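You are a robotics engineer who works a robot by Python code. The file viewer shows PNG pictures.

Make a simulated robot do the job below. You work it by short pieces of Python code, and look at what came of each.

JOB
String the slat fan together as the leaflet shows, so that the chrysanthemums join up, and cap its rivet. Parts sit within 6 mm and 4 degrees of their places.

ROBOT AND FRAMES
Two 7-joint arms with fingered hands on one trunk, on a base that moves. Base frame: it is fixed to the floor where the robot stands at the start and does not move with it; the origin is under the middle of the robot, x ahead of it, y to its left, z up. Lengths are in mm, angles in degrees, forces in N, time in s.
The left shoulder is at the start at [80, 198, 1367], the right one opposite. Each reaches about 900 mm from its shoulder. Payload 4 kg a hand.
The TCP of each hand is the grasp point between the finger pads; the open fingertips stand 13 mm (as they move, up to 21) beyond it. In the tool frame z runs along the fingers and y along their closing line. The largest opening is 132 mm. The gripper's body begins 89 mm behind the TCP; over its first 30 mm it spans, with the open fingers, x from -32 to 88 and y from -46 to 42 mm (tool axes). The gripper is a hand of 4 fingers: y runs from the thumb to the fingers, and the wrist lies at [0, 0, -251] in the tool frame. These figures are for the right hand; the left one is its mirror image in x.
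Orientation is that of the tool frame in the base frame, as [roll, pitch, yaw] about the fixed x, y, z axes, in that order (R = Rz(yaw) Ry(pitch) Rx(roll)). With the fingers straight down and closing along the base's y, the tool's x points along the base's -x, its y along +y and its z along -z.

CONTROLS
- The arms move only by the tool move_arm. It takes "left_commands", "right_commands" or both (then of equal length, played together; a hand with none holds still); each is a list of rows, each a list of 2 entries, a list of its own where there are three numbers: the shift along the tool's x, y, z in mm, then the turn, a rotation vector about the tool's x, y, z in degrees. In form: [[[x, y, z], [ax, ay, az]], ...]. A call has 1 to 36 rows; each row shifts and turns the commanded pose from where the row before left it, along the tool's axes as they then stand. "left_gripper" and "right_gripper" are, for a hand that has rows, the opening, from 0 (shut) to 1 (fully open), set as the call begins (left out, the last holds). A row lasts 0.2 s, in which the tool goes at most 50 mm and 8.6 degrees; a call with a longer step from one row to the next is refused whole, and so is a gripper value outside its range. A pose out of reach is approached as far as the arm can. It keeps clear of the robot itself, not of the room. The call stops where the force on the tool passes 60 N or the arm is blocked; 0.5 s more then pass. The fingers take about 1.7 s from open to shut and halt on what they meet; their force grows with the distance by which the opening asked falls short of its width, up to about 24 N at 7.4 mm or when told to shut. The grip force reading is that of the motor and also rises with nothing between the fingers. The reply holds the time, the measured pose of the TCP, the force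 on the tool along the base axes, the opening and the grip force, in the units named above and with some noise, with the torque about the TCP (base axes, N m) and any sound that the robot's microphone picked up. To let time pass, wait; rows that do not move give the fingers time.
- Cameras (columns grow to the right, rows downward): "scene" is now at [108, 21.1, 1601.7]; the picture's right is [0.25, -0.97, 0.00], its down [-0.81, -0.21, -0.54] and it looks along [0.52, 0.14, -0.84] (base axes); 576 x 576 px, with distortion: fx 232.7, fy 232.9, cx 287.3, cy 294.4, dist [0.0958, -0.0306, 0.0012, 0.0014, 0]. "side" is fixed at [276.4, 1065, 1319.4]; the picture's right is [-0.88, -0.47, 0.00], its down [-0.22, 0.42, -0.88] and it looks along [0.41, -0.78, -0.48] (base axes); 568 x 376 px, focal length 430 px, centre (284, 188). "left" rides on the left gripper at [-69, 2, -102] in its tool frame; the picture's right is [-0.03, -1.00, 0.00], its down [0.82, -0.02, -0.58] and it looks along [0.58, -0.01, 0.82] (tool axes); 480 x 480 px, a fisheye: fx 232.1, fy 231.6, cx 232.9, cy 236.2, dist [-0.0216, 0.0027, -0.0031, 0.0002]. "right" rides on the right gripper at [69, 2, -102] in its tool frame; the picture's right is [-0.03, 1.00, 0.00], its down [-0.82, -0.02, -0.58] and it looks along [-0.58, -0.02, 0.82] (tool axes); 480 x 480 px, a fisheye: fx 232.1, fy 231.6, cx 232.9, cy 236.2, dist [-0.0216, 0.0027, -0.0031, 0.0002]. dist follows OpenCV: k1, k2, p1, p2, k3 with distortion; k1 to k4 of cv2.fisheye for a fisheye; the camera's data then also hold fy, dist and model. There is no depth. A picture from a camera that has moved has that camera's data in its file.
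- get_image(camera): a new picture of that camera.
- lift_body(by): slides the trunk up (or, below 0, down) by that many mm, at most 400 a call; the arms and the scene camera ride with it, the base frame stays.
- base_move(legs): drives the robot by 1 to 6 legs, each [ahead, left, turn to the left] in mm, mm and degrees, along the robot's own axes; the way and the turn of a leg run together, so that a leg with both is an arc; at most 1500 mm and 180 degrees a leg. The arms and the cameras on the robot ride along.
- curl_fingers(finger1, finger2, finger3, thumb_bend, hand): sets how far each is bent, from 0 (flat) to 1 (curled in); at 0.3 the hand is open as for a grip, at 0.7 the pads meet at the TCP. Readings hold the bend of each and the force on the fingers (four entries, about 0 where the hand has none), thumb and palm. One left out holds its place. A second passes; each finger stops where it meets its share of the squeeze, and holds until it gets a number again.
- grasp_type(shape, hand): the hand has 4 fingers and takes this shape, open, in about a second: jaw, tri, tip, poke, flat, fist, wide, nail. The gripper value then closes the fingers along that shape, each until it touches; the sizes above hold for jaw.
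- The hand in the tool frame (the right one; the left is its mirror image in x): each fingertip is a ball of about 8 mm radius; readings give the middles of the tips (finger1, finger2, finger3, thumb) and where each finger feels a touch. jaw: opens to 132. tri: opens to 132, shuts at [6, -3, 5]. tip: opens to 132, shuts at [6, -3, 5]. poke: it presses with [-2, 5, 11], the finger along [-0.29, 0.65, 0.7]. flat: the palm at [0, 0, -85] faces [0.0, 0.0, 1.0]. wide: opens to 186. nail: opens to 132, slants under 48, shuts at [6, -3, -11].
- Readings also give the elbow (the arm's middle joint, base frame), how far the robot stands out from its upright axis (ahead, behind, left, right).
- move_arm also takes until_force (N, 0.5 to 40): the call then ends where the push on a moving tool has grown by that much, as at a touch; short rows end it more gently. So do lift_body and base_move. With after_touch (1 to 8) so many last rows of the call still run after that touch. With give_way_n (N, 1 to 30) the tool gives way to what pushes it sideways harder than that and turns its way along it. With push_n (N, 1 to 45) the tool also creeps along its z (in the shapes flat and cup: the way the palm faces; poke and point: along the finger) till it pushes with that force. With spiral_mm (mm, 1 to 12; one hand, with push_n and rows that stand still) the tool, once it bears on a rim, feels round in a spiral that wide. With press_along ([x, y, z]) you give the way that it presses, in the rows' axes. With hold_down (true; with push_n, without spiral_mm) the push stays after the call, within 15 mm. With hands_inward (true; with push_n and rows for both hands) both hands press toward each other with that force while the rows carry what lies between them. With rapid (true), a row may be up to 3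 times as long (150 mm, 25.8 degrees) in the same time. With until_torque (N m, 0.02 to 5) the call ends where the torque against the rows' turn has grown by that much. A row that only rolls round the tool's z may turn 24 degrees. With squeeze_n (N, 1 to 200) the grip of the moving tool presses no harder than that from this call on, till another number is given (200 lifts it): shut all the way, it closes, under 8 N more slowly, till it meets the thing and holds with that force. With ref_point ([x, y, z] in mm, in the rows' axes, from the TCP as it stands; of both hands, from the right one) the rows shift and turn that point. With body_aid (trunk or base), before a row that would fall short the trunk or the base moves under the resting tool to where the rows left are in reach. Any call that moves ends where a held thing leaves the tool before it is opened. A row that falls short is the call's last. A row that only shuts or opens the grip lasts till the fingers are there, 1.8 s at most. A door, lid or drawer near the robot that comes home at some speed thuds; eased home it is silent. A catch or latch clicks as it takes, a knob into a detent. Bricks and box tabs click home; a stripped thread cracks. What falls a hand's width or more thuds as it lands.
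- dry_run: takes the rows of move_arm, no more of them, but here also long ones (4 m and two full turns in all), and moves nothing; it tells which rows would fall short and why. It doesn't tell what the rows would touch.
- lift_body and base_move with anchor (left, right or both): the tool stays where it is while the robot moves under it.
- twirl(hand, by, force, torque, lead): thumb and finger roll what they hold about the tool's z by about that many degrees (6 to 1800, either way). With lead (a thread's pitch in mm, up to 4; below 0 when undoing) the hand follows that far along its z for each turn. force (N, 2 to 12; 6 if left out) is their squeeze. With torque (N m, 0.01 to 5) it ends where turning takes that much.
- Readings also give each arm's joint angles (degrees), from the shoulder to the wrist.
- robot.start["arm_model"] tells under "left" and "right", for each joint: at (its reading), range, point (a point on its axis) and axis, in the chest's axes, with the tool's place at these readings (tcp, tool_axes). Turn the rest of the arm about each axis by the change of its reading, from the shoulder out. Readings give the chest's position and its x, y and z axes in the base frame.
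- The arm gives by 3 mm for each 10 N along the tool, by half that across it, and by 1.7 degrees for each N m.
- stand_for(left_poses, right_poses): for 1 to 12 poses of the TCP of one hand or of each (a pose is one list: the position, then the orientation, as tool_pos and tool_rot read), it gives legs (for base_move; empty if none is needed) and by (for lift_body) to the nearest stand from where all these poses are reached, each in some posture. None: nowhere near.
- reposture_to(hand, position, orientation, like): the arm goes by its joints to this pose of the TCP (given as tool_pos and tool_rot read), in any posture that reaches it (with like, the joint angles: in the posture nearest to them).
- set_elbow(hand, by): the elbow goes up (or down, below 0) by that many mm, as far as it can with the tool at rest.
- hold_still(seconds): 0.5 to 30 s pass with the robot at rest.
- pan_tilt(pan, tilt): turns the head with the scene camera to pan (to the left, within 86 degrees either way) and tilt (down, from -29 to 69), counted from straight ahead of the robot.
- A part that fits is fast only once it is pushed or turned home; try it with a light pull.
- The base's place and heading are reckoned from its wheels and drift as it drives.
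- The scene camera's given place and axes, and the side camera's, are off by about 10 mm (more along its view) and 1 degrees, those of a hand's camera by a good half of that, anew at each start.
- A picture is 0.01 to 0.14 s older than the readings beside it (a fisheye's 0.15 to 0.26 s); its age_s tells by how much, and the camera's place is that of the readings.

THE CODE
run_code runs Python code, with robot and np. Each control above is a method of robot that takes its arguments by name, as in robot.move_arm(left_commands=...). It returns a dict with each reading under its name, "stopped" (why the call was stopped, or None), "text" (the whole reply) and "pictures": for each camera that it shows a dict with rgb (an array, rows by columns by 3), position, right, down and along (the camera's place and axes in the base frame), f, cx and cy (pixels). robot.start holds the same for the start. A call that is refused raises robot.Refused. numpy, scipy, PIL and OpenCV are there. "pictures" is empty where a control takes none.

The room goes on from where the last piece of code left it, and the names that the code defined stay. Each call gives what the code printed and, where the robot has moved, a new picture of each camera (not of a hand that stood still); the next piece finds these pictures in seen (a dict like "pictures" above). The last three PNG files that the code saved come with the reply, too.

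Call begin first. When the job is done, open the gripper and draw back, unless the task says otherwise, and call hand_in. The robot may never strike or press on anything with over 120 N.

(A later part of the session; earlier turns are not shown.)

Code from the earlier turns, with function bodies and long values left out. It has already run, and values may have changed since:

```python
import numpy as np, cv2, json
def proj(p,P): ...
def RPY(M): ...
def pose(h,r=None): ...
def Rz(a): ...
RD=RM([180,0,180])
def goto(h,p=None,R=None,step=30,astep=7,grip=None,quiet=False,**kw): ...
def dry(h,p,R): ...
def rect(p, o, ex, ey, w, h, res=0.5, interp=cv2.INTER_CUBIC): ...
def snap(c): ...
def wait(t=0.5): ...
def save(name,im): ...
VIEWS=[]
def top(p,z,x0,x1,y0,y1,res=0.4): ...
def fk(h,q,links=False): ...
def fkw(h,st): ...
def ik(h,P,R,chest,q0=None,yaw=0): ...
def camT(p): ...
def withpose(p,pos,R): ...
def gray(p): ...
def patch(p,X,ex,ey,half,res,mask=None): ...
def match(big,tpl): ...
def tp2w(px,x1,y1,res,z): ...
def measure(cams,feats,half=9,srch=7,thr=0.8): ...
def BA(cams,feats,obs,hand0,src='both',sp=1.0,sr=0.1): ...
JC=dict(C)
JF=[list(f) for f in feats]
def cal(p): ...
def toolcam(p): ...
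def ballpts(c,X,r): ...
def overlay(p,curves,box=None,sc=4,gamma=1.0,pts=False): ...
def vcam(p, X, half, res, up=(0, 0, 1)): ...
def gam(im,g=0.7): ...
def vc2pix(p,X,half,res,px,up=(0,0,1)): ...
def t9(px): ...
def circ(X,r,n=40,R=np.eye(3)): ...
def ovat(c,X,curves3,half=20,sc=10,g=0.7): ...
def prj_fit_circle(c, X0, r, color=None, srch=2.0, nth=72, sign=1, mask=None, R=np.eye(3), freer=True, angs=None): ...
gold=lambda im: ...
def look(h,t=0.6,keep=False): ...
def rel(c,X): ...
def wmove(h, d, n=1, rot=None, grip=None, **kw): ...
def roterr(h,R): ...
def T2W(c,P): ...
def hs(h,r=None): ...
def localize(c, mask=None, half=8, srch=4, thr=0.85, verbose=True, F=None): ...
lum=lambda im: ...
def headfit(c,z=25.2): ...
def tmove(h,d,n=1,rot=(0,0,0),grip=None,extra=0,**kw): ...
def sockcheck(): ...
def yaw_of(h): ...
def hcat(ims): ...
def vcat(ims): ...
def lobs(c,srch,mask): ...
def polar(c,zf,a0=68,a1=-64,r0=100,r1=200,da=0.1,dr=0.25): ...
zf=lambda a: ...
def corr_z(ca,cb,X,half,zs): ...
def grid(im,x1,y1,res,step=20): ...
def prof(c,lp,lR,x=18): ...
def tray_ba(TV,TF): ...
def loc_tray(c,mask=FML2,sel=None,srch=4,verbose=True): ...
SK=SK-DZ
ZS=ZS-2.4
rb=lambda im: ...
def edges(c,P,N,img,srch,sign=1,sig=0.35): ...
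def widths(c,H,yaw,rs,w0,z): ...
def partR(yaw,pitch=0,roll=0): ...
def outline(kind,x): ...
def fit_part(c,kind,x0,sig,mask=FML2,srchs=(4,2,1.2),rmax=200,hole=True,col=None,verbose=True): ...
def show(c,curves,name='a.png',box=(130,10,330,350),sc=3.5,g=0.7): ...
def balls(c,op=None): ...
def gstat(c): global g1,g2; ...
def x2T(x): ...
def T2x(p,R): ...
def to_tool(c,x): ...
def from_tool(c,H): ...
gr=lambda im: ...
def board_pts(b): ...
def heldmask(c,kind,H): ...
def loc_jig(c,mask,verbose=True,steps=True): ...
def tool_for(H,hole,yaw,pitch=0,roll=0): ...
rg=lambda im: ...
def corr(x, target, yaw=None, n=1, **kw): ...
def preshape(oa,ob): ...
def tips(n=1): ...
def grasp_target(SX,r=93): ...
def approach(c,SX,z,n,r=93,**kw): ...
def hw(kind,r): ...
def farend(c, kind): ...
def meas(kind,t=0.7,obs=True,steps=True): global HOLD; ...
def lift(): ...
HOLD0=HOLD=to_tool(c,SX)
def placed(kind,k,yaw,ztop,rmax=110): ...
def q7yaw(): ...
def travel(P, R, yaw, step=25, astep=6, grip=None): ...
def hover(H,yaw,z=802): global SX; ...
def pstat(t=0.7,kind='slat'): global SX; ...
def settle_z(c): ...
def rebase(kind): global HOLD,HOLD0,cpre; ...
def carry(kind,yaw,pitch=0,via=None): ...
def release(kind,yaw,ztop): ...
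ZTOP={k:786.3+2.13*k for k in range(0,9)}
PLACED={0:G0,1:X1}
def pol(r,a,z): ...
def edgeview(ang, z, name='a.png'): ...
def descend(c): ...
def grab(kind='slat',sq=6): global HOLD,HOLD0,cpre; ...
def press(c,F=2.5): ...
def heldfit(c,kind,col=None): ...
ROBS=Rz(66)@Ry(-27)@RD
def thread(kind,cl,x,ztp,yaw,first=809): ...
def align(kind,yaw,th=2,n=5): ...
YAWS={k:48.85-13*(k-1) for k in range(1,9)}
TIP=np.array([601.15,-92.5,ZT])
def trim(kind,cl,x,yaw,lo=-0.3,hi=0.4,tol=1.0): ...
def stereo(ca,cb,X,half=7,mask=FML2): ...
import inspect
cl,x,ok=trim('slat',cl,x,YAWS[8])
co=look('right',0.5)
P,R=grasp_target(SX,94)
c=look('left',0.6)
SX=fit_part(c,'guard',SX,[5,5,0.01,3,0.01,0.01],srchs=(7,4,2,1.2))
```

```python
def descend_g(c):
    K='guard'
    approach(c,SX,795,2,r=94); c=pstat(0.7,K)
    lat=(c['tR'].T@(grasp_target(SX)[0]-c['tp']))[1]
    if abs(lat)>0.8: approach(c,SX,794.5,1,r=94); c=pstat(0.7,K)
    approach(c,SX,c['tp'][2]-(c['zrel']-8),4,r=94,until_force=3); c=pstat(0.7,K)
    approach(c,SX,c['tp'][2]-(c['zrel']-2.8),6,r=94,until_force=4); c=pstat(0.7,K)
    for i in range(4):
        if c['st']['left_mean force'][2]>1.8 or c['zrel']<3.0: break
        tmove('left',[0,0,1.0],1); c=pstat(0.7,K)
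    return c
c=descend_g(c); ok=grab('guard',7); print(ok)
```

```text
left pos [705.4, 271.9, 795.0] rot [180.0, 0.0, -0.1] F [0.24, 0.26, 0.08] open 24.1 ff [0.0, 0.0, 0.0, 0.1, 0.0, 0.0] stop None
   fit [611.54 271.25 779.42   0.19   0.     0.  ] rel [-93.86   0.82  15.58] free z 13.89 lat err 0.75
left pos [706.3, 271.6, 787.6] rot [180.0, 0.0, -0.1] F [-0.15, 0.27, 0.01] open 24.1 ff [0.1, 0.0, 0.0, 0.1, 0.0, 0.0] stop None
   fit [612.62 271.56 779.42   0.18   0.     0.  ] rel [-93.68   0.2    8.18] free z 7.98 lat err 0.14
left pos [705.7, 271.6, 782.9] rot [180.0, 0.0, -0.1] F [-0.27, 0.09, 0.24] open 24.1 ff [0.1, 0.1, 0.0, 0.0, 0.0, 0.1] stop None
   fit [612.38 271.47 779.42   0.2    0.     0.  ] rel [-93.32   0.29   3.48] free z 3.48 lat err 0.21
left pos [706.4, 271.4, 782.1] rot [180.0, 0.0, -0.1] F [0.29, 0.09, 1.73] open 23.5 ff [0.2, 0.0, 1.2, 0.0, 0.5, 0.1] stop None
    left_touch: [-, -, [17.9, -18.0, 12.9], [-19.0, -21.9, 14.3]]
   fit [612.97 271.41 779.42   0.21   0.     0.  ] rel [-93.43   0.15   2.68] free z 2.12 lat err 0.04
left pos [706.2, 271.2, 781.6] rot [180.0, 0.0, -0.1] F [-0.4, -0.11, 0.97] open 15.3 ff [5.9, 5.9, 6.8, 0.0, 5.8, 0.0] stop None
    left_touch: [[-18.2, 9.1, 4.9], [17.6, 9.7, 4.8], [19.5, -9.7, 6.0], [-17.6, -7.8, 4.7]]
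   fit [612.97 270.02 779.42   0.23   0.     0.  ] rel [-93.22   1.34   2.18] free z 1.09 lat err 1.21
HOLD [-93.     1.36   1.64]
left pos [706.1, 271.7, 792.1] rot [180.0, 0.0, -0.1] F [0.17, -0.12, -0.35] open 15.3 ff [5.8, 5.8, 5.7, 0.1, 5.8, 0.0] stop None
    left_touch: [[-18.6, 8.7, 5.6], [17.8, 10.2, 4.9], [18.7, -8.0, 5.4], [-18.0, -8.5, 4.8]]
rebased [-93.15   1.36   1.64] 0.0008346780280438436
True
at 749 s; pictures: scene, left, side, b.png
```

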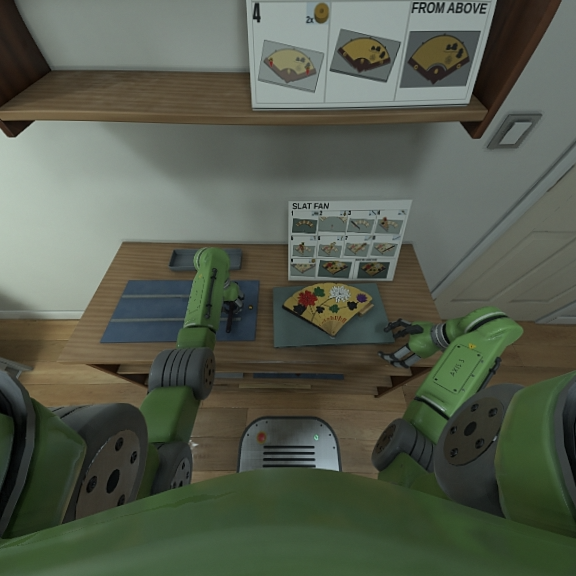

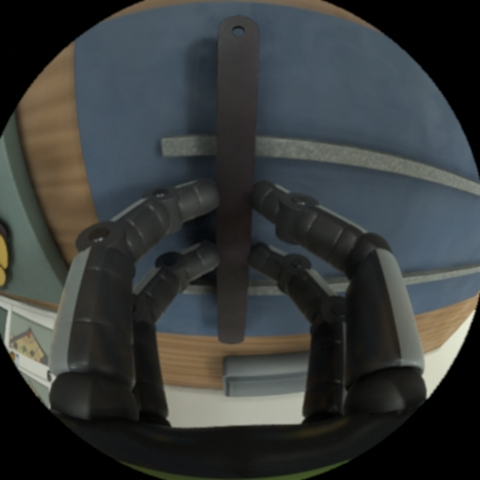

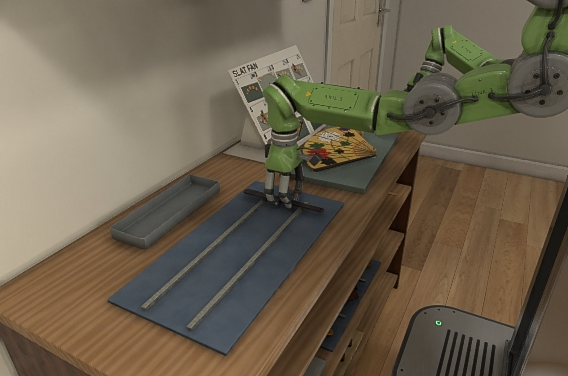

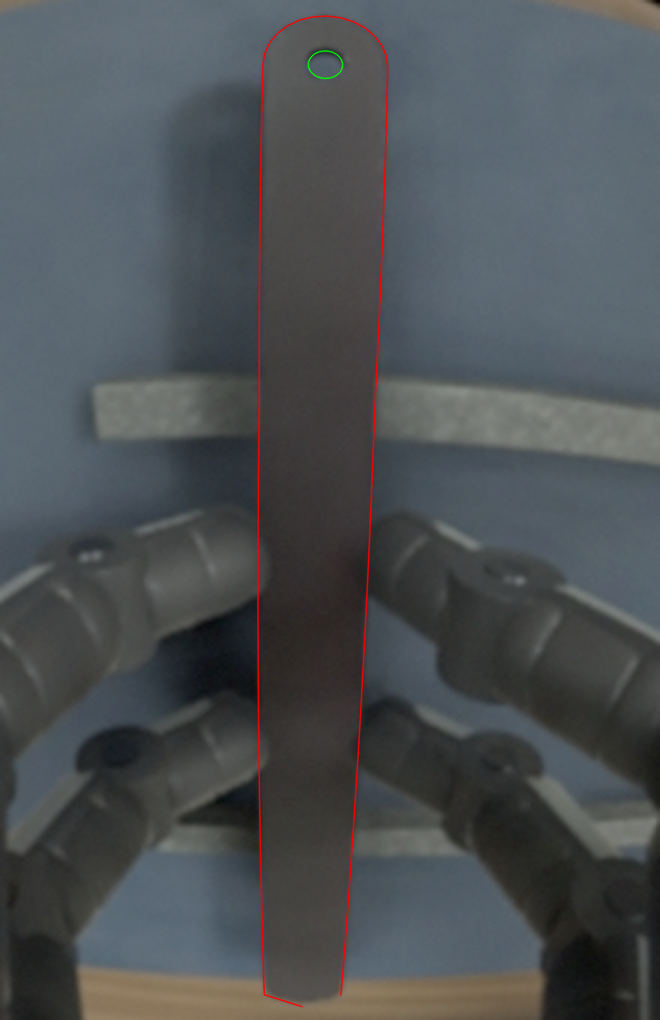

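```python
wmove('left',[0,0,862-pose('left')[0][2]],6)
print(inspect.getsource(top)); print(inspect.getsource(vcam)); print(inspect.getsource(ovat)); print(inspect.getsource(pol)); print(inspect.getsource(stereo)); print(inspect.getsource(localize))
print(len(VIEWS),len(JC))
for i,v in enumerate(JC): print(i,v['hand'],v['position'].round(1),np.round(v['along'],2))
v=VIEWS[-2] if VIEWS[-1]['hand']=='right' else VIEWS[-1]
print([(q['hand'],q['tp'].round(0)) for q in VIEWS[-6:]])
```

```text
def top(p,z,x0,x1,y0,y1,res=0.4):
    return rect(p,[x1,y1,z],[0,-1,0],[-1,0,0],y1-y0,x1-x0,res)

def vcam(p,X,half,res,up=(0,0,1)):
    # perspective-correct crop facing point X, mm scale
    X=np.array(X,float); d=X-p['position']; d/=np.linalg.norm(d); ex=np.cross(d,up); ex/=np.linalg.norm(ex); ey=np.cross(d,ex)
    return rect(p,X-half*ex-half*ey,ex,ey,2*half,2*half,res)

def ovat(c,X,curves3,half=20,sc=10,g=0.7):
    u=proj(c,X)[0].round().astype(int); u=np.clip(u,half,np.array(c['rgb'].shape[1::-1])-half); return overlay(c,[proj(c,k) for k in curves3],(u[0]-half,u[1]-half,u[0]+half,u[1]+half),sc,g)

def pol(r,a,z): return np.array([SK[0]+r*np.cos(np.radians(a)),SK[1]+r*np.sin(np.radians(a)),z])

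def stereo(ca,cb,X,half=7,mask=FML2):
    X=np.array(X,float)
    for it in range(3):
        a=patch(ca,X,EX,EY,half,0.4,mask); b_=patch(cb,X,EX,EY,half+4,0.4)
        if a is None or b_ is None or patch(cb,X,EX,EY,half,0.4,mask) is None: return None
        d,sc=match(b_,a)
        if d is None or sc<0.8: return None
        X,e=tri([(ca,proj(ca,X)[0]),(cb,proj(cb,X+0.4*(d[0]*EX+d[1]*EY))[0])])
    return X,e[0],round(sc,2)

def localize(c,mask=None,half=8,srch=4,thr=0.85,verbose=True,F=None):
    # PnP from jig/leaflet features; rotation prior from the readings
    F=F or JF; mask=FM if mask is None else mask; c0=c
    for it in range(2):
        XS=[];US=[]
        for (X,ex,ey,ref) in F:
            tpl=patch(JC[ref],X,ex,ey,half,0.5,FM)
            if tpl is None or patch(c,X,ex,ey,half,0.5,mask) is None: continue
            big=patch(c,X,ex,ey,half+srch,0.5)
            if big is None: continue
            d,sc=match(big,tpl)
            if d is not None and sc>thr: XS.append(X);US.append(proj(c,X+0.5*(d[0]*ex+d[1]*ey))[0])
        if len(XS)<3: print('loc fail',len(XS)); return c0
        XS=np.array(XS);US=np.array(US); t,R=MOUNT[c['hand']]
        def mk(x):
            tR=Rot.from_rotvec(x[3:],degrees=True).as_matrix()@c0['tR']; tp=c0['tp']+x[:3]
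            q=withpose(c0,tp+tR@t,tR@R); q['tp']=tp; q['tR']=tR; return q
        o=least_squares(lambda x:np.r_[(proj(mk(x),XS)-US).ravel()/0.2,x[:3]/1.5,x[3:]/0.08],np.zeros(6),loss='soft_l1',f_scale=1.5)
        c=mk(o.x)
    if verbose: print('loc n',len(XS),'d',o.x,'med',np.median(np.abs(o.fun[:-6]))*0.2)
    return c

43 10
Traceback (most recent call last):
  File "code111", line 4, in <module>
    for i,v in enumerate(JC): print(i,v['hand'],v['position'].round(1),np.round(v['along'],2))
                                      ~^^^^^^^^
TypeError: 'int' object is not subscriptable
at 751 s; pictures: scene, left, side
```

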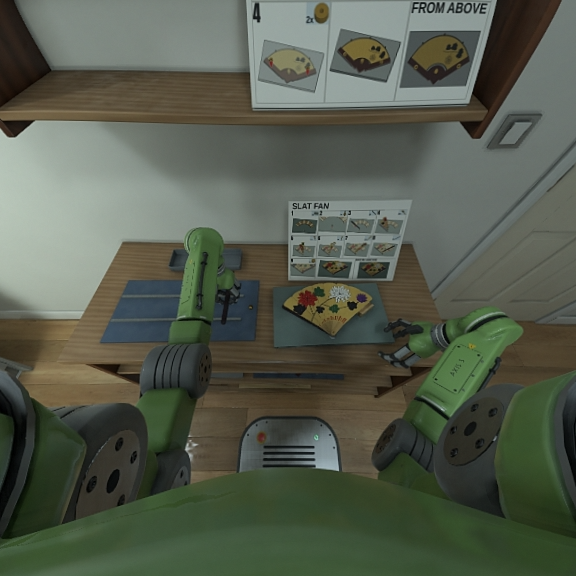

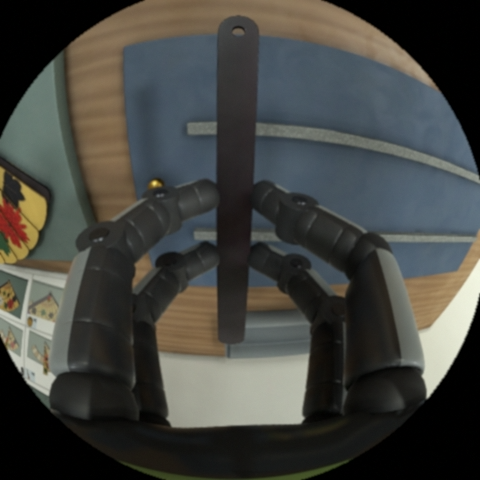

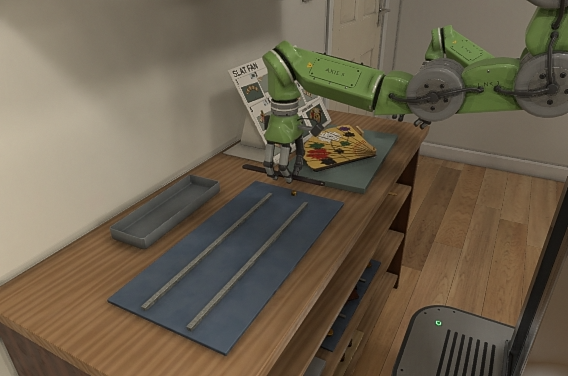

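```python
goto('right',[600,-240,880],ROBS,step=15,grip=1)
R1=Rz(66)@RD
P1=pol(150,-50,845)+69*Rz(66)[:,0]
print(dry('right',P1+[0,0,20],R1))
goto('right',P1+[0,0,20],R1,step=20); goto('right',P1,R1,step=10)
c1=look('right',0.8,True); c1=localize(c1,F=[f for k,f in enumerate(JF) if k>=13])
G=np.array([TIP[0],TIP[1],806.3,-49.5,0,0])
save('a.png',ovat(c1,pol(155,-50,803),[],70,7))
```

```text
right t 752.4 pos [600.8, -239.8, 878.7] rot [179.9, 26.8, -113.9] F [-0.1, 0.5, 0.1] open 131.7 gf 0.0 stopped None
every row is in reach
right fingertips at the last pose, as now bent (base frame): [[649.0, -130.0, 861.0], [665.0, -98.0, 861.0], [800.0, -158.0, 860.0], [785.0, -191.0, 861.0]]
right t 754.5 pos [726.7, -142.6, 864.4] rot [179.7, 0.1, -113.8] F [0.2, 1.0, 0.1] open 131.7 gf 0.2 stopped None
right t 755.3 pos [725.1, -145.9, 845.0] rot [-179.7, -0.4, -114.2] F [-1.0, 0.2, -0.6] open 131.7 gf 0.1 stopped None
loc n 8 d [-0.06 -0.19  0.57  0.   -0.   -0.05] med 0.09648715757879245
at 756 s; pictures: scene, right, side, a.png
```

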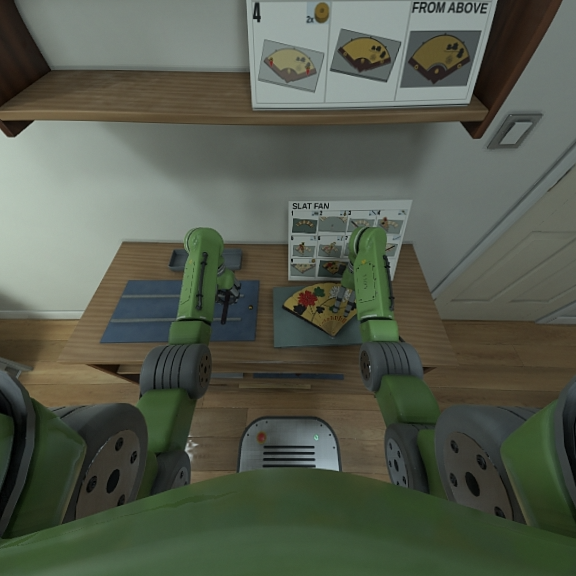

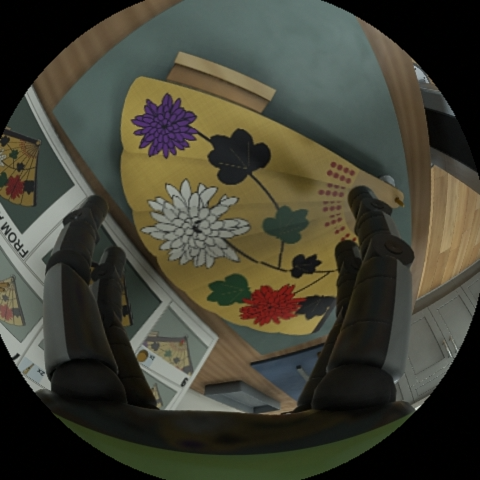

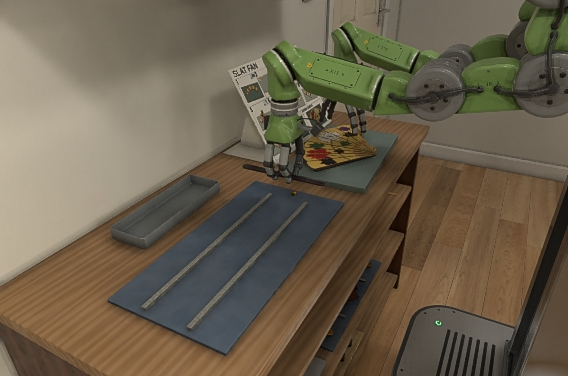

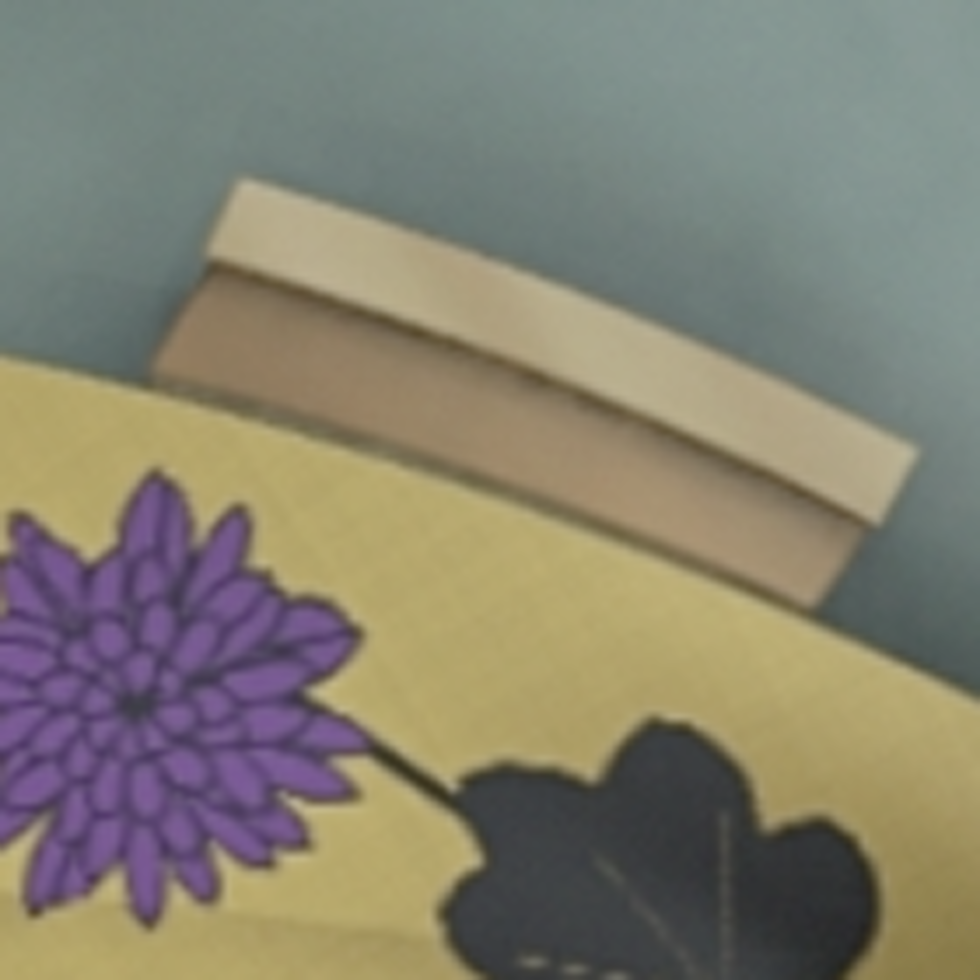

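```python
er=Rz(-50)[:,0]; et=Rz(-50)[:,1]
O=np.array([TIP[0],TIP[1],806.3])+110*er+20*et
im=gam(rect(c1,O,er,-et,110,45,0.1)).copy()
def topx(P): d=np.array(P)-O; return np.c_[d@er,-d@et]/0.1
for a,col in((-49.5,(255,0,0)),(-50,(0,255,0))):
    cv2.polylines(im,[topx(outline('guard',np.array([TIP[0],TIP[1],806.3,a,0,0]))[0]).round().astype(np.int32)],False,col,1)
save('a.png',im)
save('b.png',gam(top(c1,797,570,830,-270,110,0.35)))
goto('right',P1+[0,0,30],R1,step=10); goto('right',[600,-240,880],ROBS,step=20,grip=0.5); goto('right',[535,-255,855],ROBS,step=15)
```

```text
right t 757.3 pos [723.1, -144.8, 875.5] rot [-179.9, 0.2, -113.9] F [0.4, -1.0, 0.4] open 131.7 gf 0.0 stopped None
right t 759.3 pos [602.2, -240.9, 881.0] rot [-179.7, 27.0, -113.8] F [0.4, -0.4, -0.4] open 65.9 gf 0.0 stopped None
right t 760.8 pos [533.3, -253.7, 855.4] rot [179.7, 27.3, -114.2] F [0.4, -0.3, 0.6] open 65.9 gf 0.2 stopped None
at 761 s; pictures: scene, right, side, a.png, b.png
```

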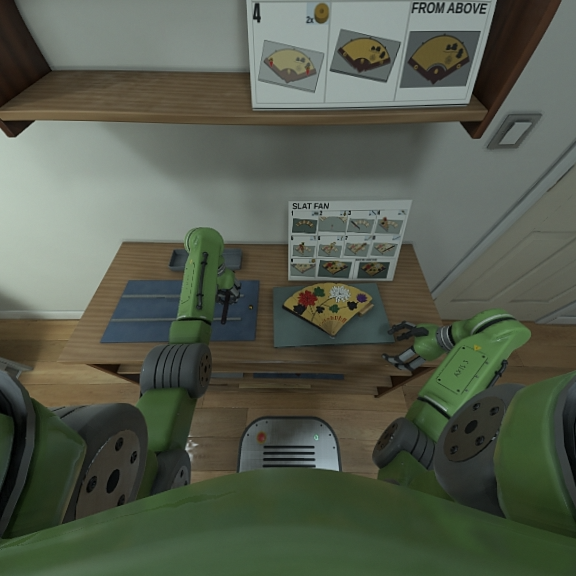

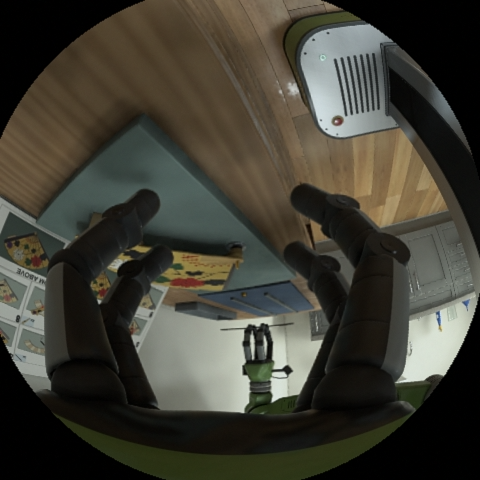

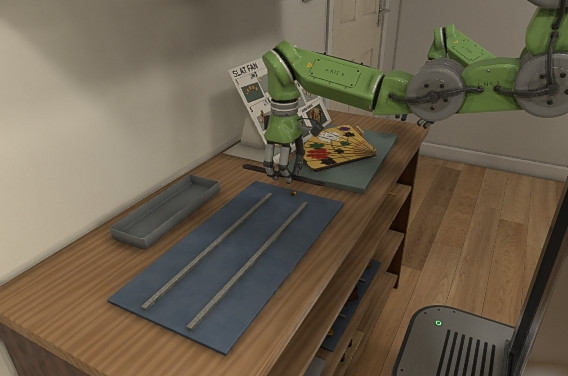

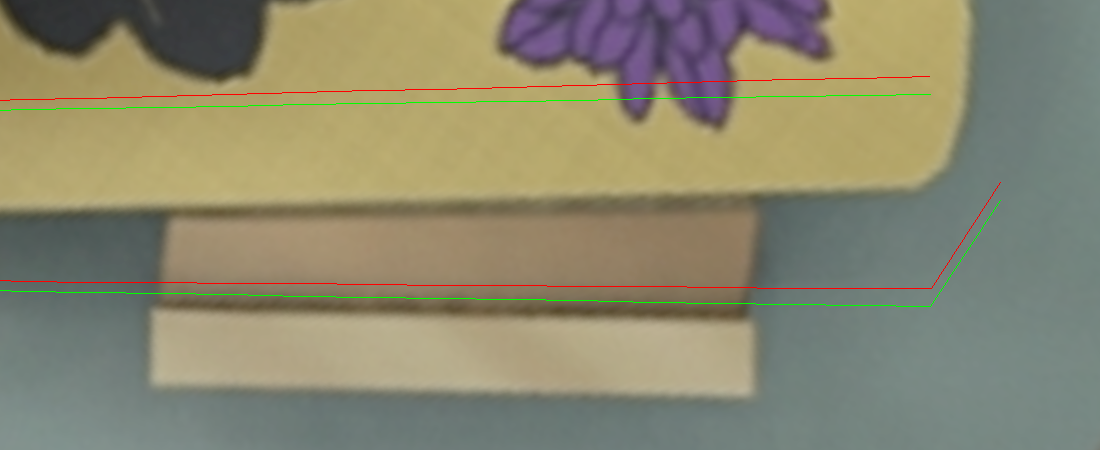

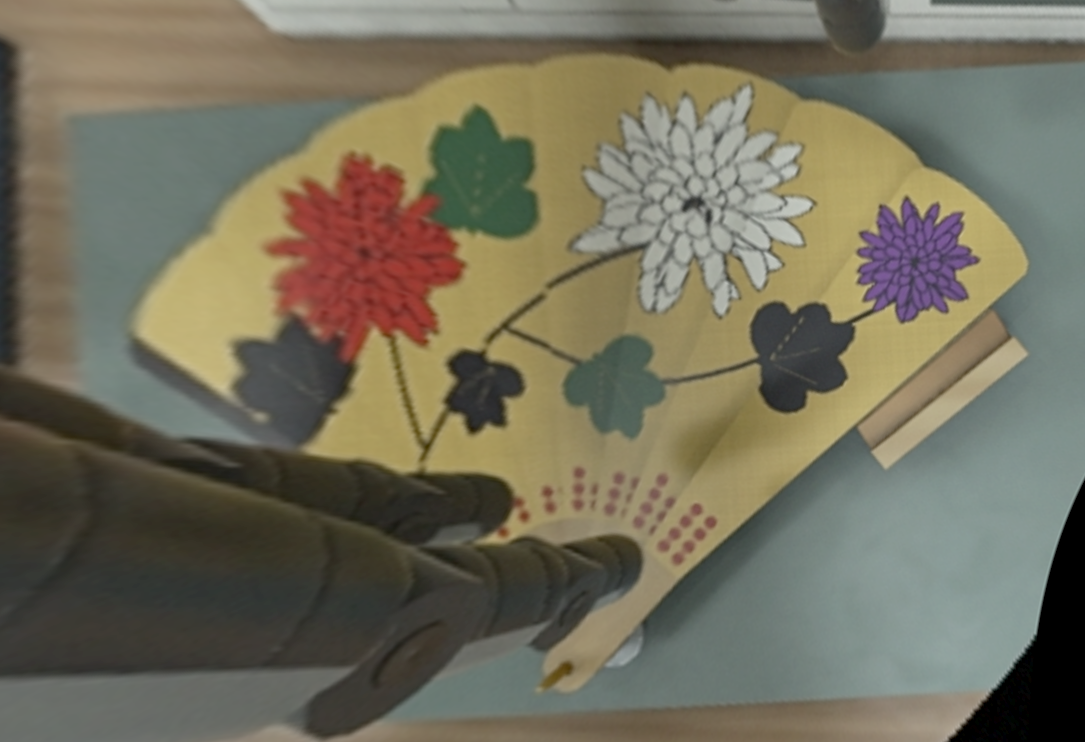

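```python
YG=-49.6
travel([690,170,868],Rz(170)@RD,170,step=25,astep=6)
carry('guard',YG,5.5); cl,x=align('guard',YG,th=3)
```

```text
left t 762.8 pos [689.4, 171.4, 865.6] rot [-179.8, 0.1, -9.6] F [0.3, -0.7, 0.0] open 15.1 gf 7.2 stopped None
   q [-11.4, -12.4, 79.1, 33.3, 43.2, -124.4, -44.9]
left t 767.7 pos [660.8, -163.5, 863.5] rot [-179.8, -5.5, -50.4] F [0.4, 0.2, 0.1] open 15.1 gf 7.1 stopped None
   q [-46.3, 27.5, 45.8, 20.4, 34.2, -106.9, -60.2]
left t 769.5 pos [662.1, -164.4, 838.5] rot [-179.8, -5.5, -49.9] F [-0.1, -0.3, 0.4] open 15.0 gf 7.1 stopped None
locjig feats 6 edges 29 d [-0.79  0.21 -0.12  0.19  0.04 -0.05] med 0.13
  part [601.69 -93.84 827.99 -49.99   5.34   0.26] hole-tip [ 0.54 -1.34 13.49] hold [-92.69   0.46   1.68] tpz 838.3 far (array([0.3 , 1.02]), 0.45) F [-0.1, 0.02, -0.19] ff [5.0, 5.7, 5.7, 0.0, 4.9, 0.1] t 770.2
locjig feats 6 edges 29 d [ 0.29 -0.86 -0.32  0.23  0.02 -0.04] med 0.14
  part [602.05 -93.2  820.72 -49.39   5.31   0.2 ] hole-tip [ 0.9  -0.7   6.22] hold [-92.65   0.5    1.69] tpz 831.0 far (None, 0) F [0.0, 0.22, -0.43] ff [5.0, 5.7, 5.7, 0.0, 4.8, 0.0] t 772.0
locjig feats 5 edges 29 d [ 0.64 -0.9  -0.7   0.32  0.03  0.01] med 0.13
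  part [600.88 -92.44 818.86 -49.23   5.24   0.26] hole-tip [-0.27  0.06  4.36] hold [-92.64   0.58   1.69] tpz 829.0 far (None, 0) F [0.05, -0.37, -0.2] ff [4.9, 5.7, 5.8, 0.0, 4.9, 0.0] t 773.6
locjig feats 5 edges 30 d [-0.52 -0.53  0.34  0.06  0.06 -0.08] med 0.2
  part [601.38 -93.04 819.93 -49.76   5.22   0.26] hole-tip [ 0.23 -0.54  5.43] hold [-92.67   0.56   1.68] tpz 830.0 far (None, 0) F [0.2, -0.11, -0.21] ff [4.9, 5.7, 5.7, 0.1, 4.9, 0.0] t 775.0
at 775 s; pictures: scene, left, side, a.png
```

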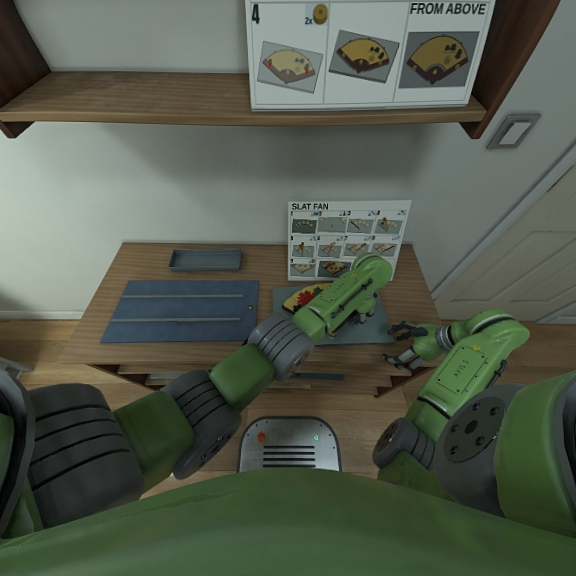

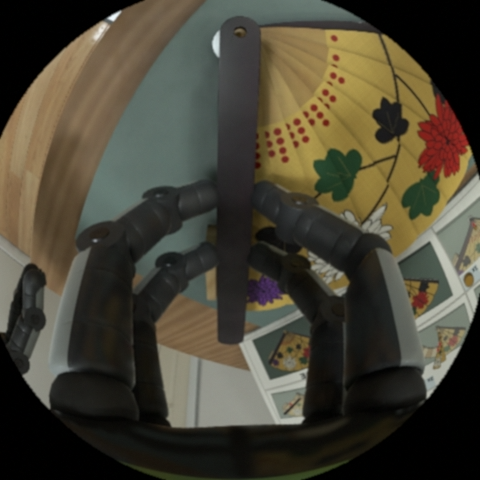

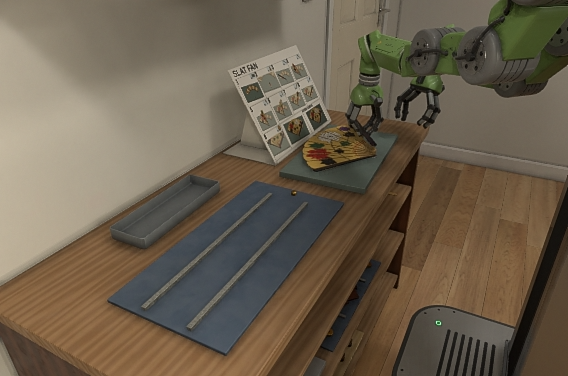

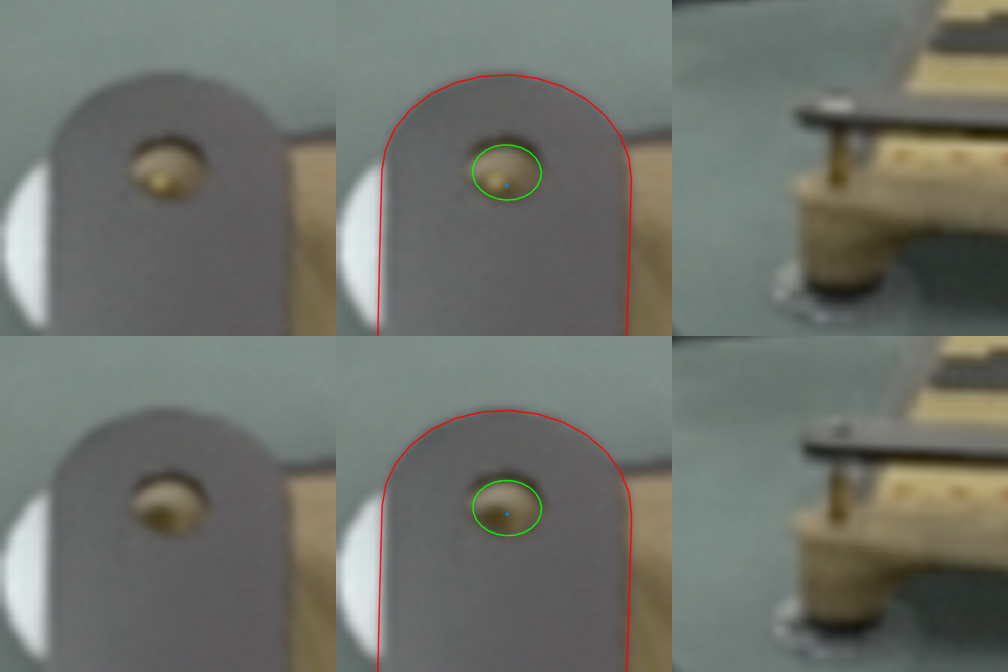

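```python
TIP0=TIP.copy(); TIP=np.array([600.7,-92.85,814.5])
cl,x=thread('guard',cl,x,ZTOP[8]+17.6,YG,first=813.5); print(x)
```

```text
locjig feats 4 edges 30 d [-0.27 -0.01  0.56 -0.01  0.02 -0.01] med 0.1
  part [599.58 -93.31 812.83 -49.2    5.3    0.25] hole-tip [-1.12 -0.46 -1.67] hold [-92.63   0.69   1.69] tpz 823.1 far (array([0.21, 0.98]), 0.48) F [0.26, -0.15, 0.06] ff [5.0, 5.8, 5.7, 0.0, 4.9, 0.0] t 777.2
locjig feats 5 edges 31 d [-0.18 -0.08 -1.01  0.04  0.   -0.06] med 0.11
  part [600.63 -92.87 810.2  -49.92   5.27   0.3 ] hole-tip [-0.07 -0.02 -4.3 ] hold [-92.63   0.44   1.69] tpz 820.4 far (None, 0) F [-0.07, 0.48, 0.13] ff [5.0, 5.7, 5.8, 0.0, 4.9, 0.1] t 778.5
[600.63 -92.87 810.2  -49.92   5.27   0.3 ]
at 779 s; pictures: scene, left, side, c.png
```

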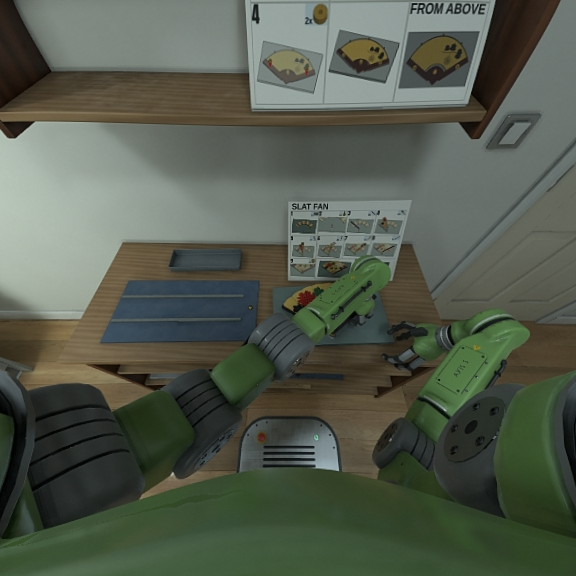

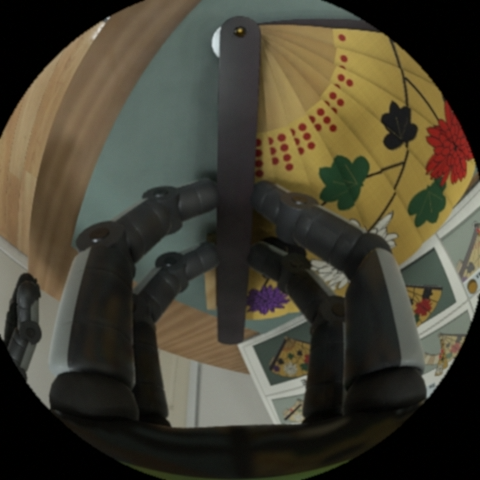

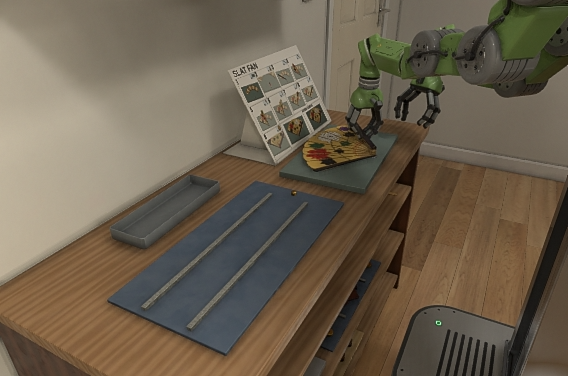

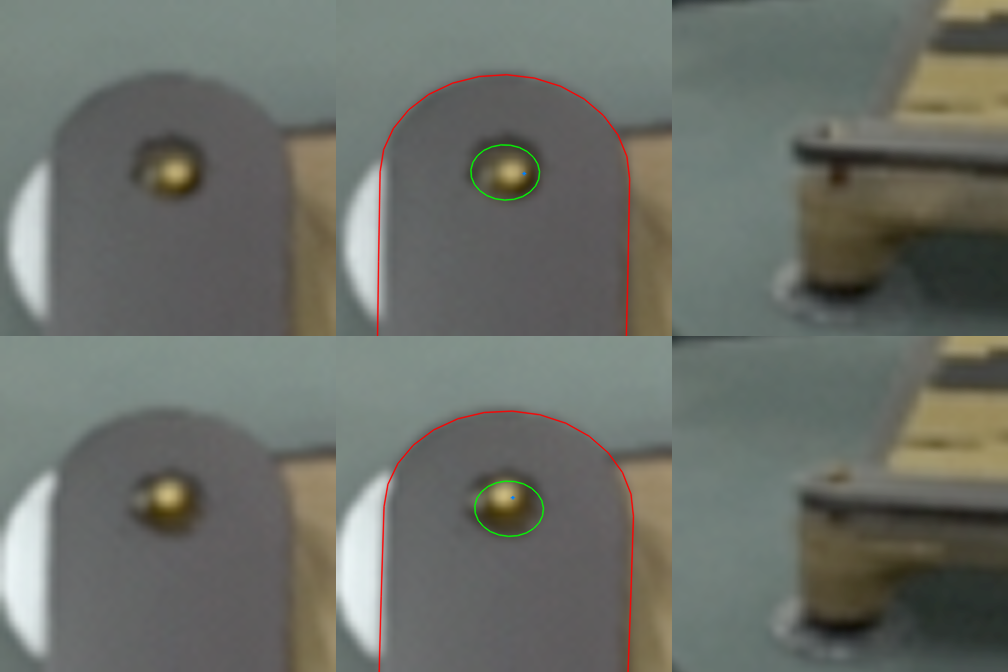

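```python
for i in range(2):
    cl,x,im=meas('guard',0.5,steps=False)
print(RPY(cl['tR']),RPY(pose('left')[1]))
x0=from_tool(cl,HOLD0); print('as grasped',x0)
blk=[pol(125,-50.5,806.3)-9.4*Rz(-50.5)[:,1],pol(185,-50.5,806.3)-10.3*Rz(-50.5)[:,1]]
save('a.png',overlay(cl,[proj(cl,q) for q in outline('guard',x)]+[proj(cl,np.array(blk))],(170,0,310,360),3,0.6))
```

```text
locjig feats 5 edges 30 d [-0.04 -0.27 -0.96 -0.01  0.02 -0.05] med 0.13
  part [600.62 -92.86 810.2  -49.88   5.3    0.25] hole-tip [-0.08 -0.01 -4.3 ] hold [-92.8    0.47   1.67] tpz 820.4 far (None, 0) F [0.14, -0.29, -0.23] ff [5.0, 5.6, 5.8, 0.0, 5.0, 0.0] t 779.0
locjig feats 5 edges 29 d [-0.08 -0.25 -0.97  0.02  0.01 -0.04] med 0.13
  part [600.69 -92.96 810.23 -49.88   5.28   0.27] hole-tip [-0.01 -0.11 -4.27] hold [-92.64   0.47   1.69] tpz 820.4 far (None, 0) F [0.13, -0.13, -0.03] ff [5.1, 5.7, 5.8, 0.0, 4.9, 0.0] t 779.5
[-179.7    -5.27  -49.84] [-179.7   -5.3  -49.8]
as grasped [599.67 -93.14 810.23 -49.54   5.28   0.27]
at 780 s; pictures: scene, side, a.png
```

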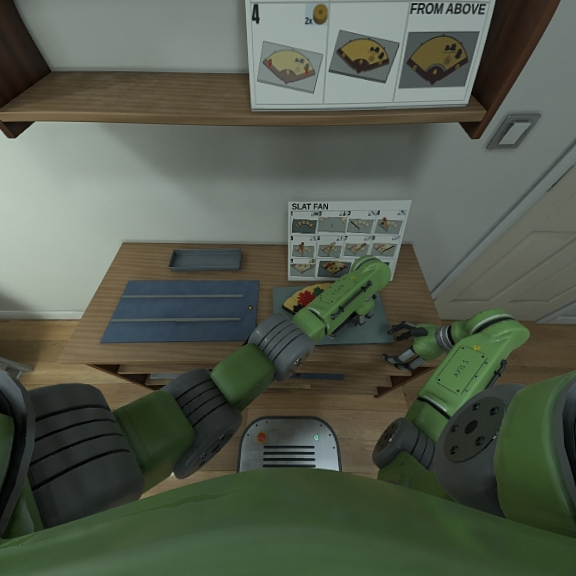

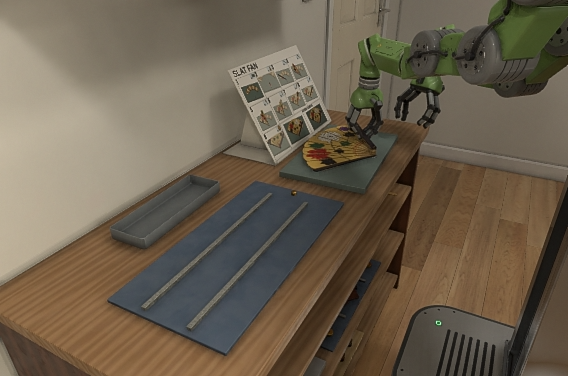

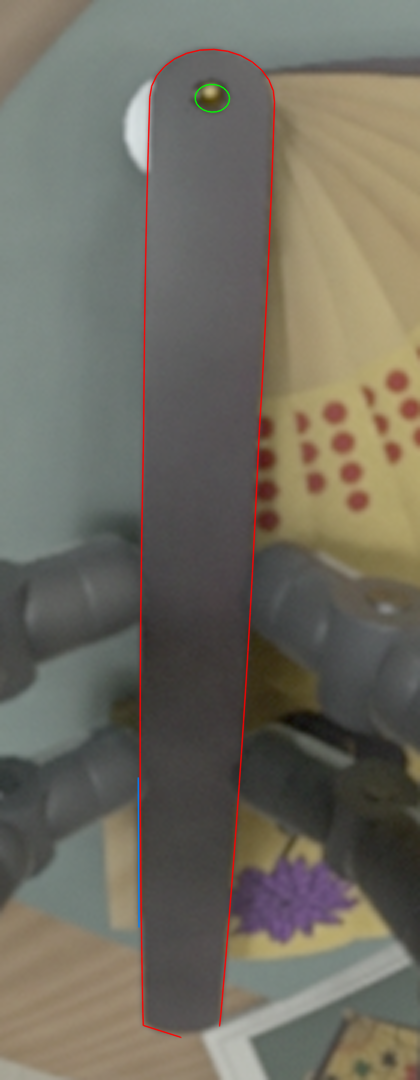

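```python
corr(x,[x[0]+0.2,x[1]+0.1,x[2]],x[3]+0.35,2); cl,x,im=meas('guard',0.9,steps=False)
def farang(x): 
    p=x[:3]+partR(*x[3:6])@[165,0,0]; return np.degrees(np.arctan2(p[1]-SK[1],p[0]-SK[0]))
print(farang(x),farang(from_tool(cl,HOLD0))); save('a.png',im)
```

```text
locjig feats 4 edges 31 d [-0.42 -0.7  -0.09  0.13  0.01  0.01] med 0.11
  part [601.27 -92.04 811.   -49.42   5.1    0.15] hole-tip [ 0.57  0.81 -3.5 ] hold [-92.72   0.54   1.68] tpz 820.9 far (None, 0) F [-0.09, 0.14, 0.09] ff [5.0, 5.6, 5.9, 0.0, 4.9, 0.0] t 781.0
-49.17074104698751 -49.127396278969826
at 781 s; pictures: scene, side, a.png
```

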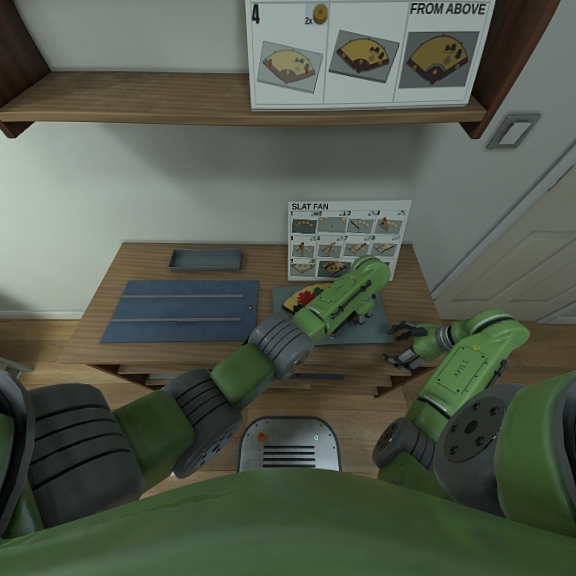

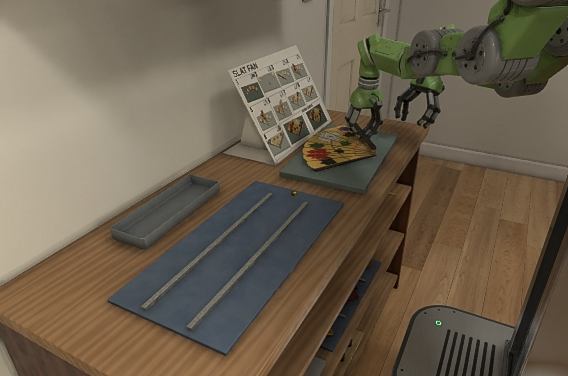

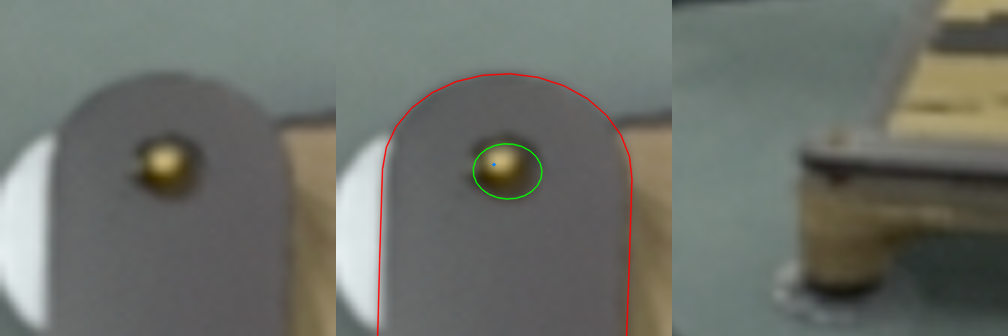

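```python
PLACED[9]=release('guard',YG,806.3); print(PLACED[9])
```

```text
left pos [662.1, -161.0, 821.1] rot [-179.9, -5.2, -49.4] F [-0.1, -0.08, -0.16] open 23.5 ff [0.1, 0.0, 0.0, 0.0, 0.0, 0.0] stop None
locjig feats 10 edges 41 d [ 0.78 -0.05 -0.26  0.1  -0.    0.  ] med 0.11
fit guard [600.78 -92.43 806.3  -48.49   0.    -0.  ] n 38 med 0.19
[600.78 -92.43 806.3  -48.49   0.    -0.  ]
at 786 s; pictures: scene, left, side, b.png
```

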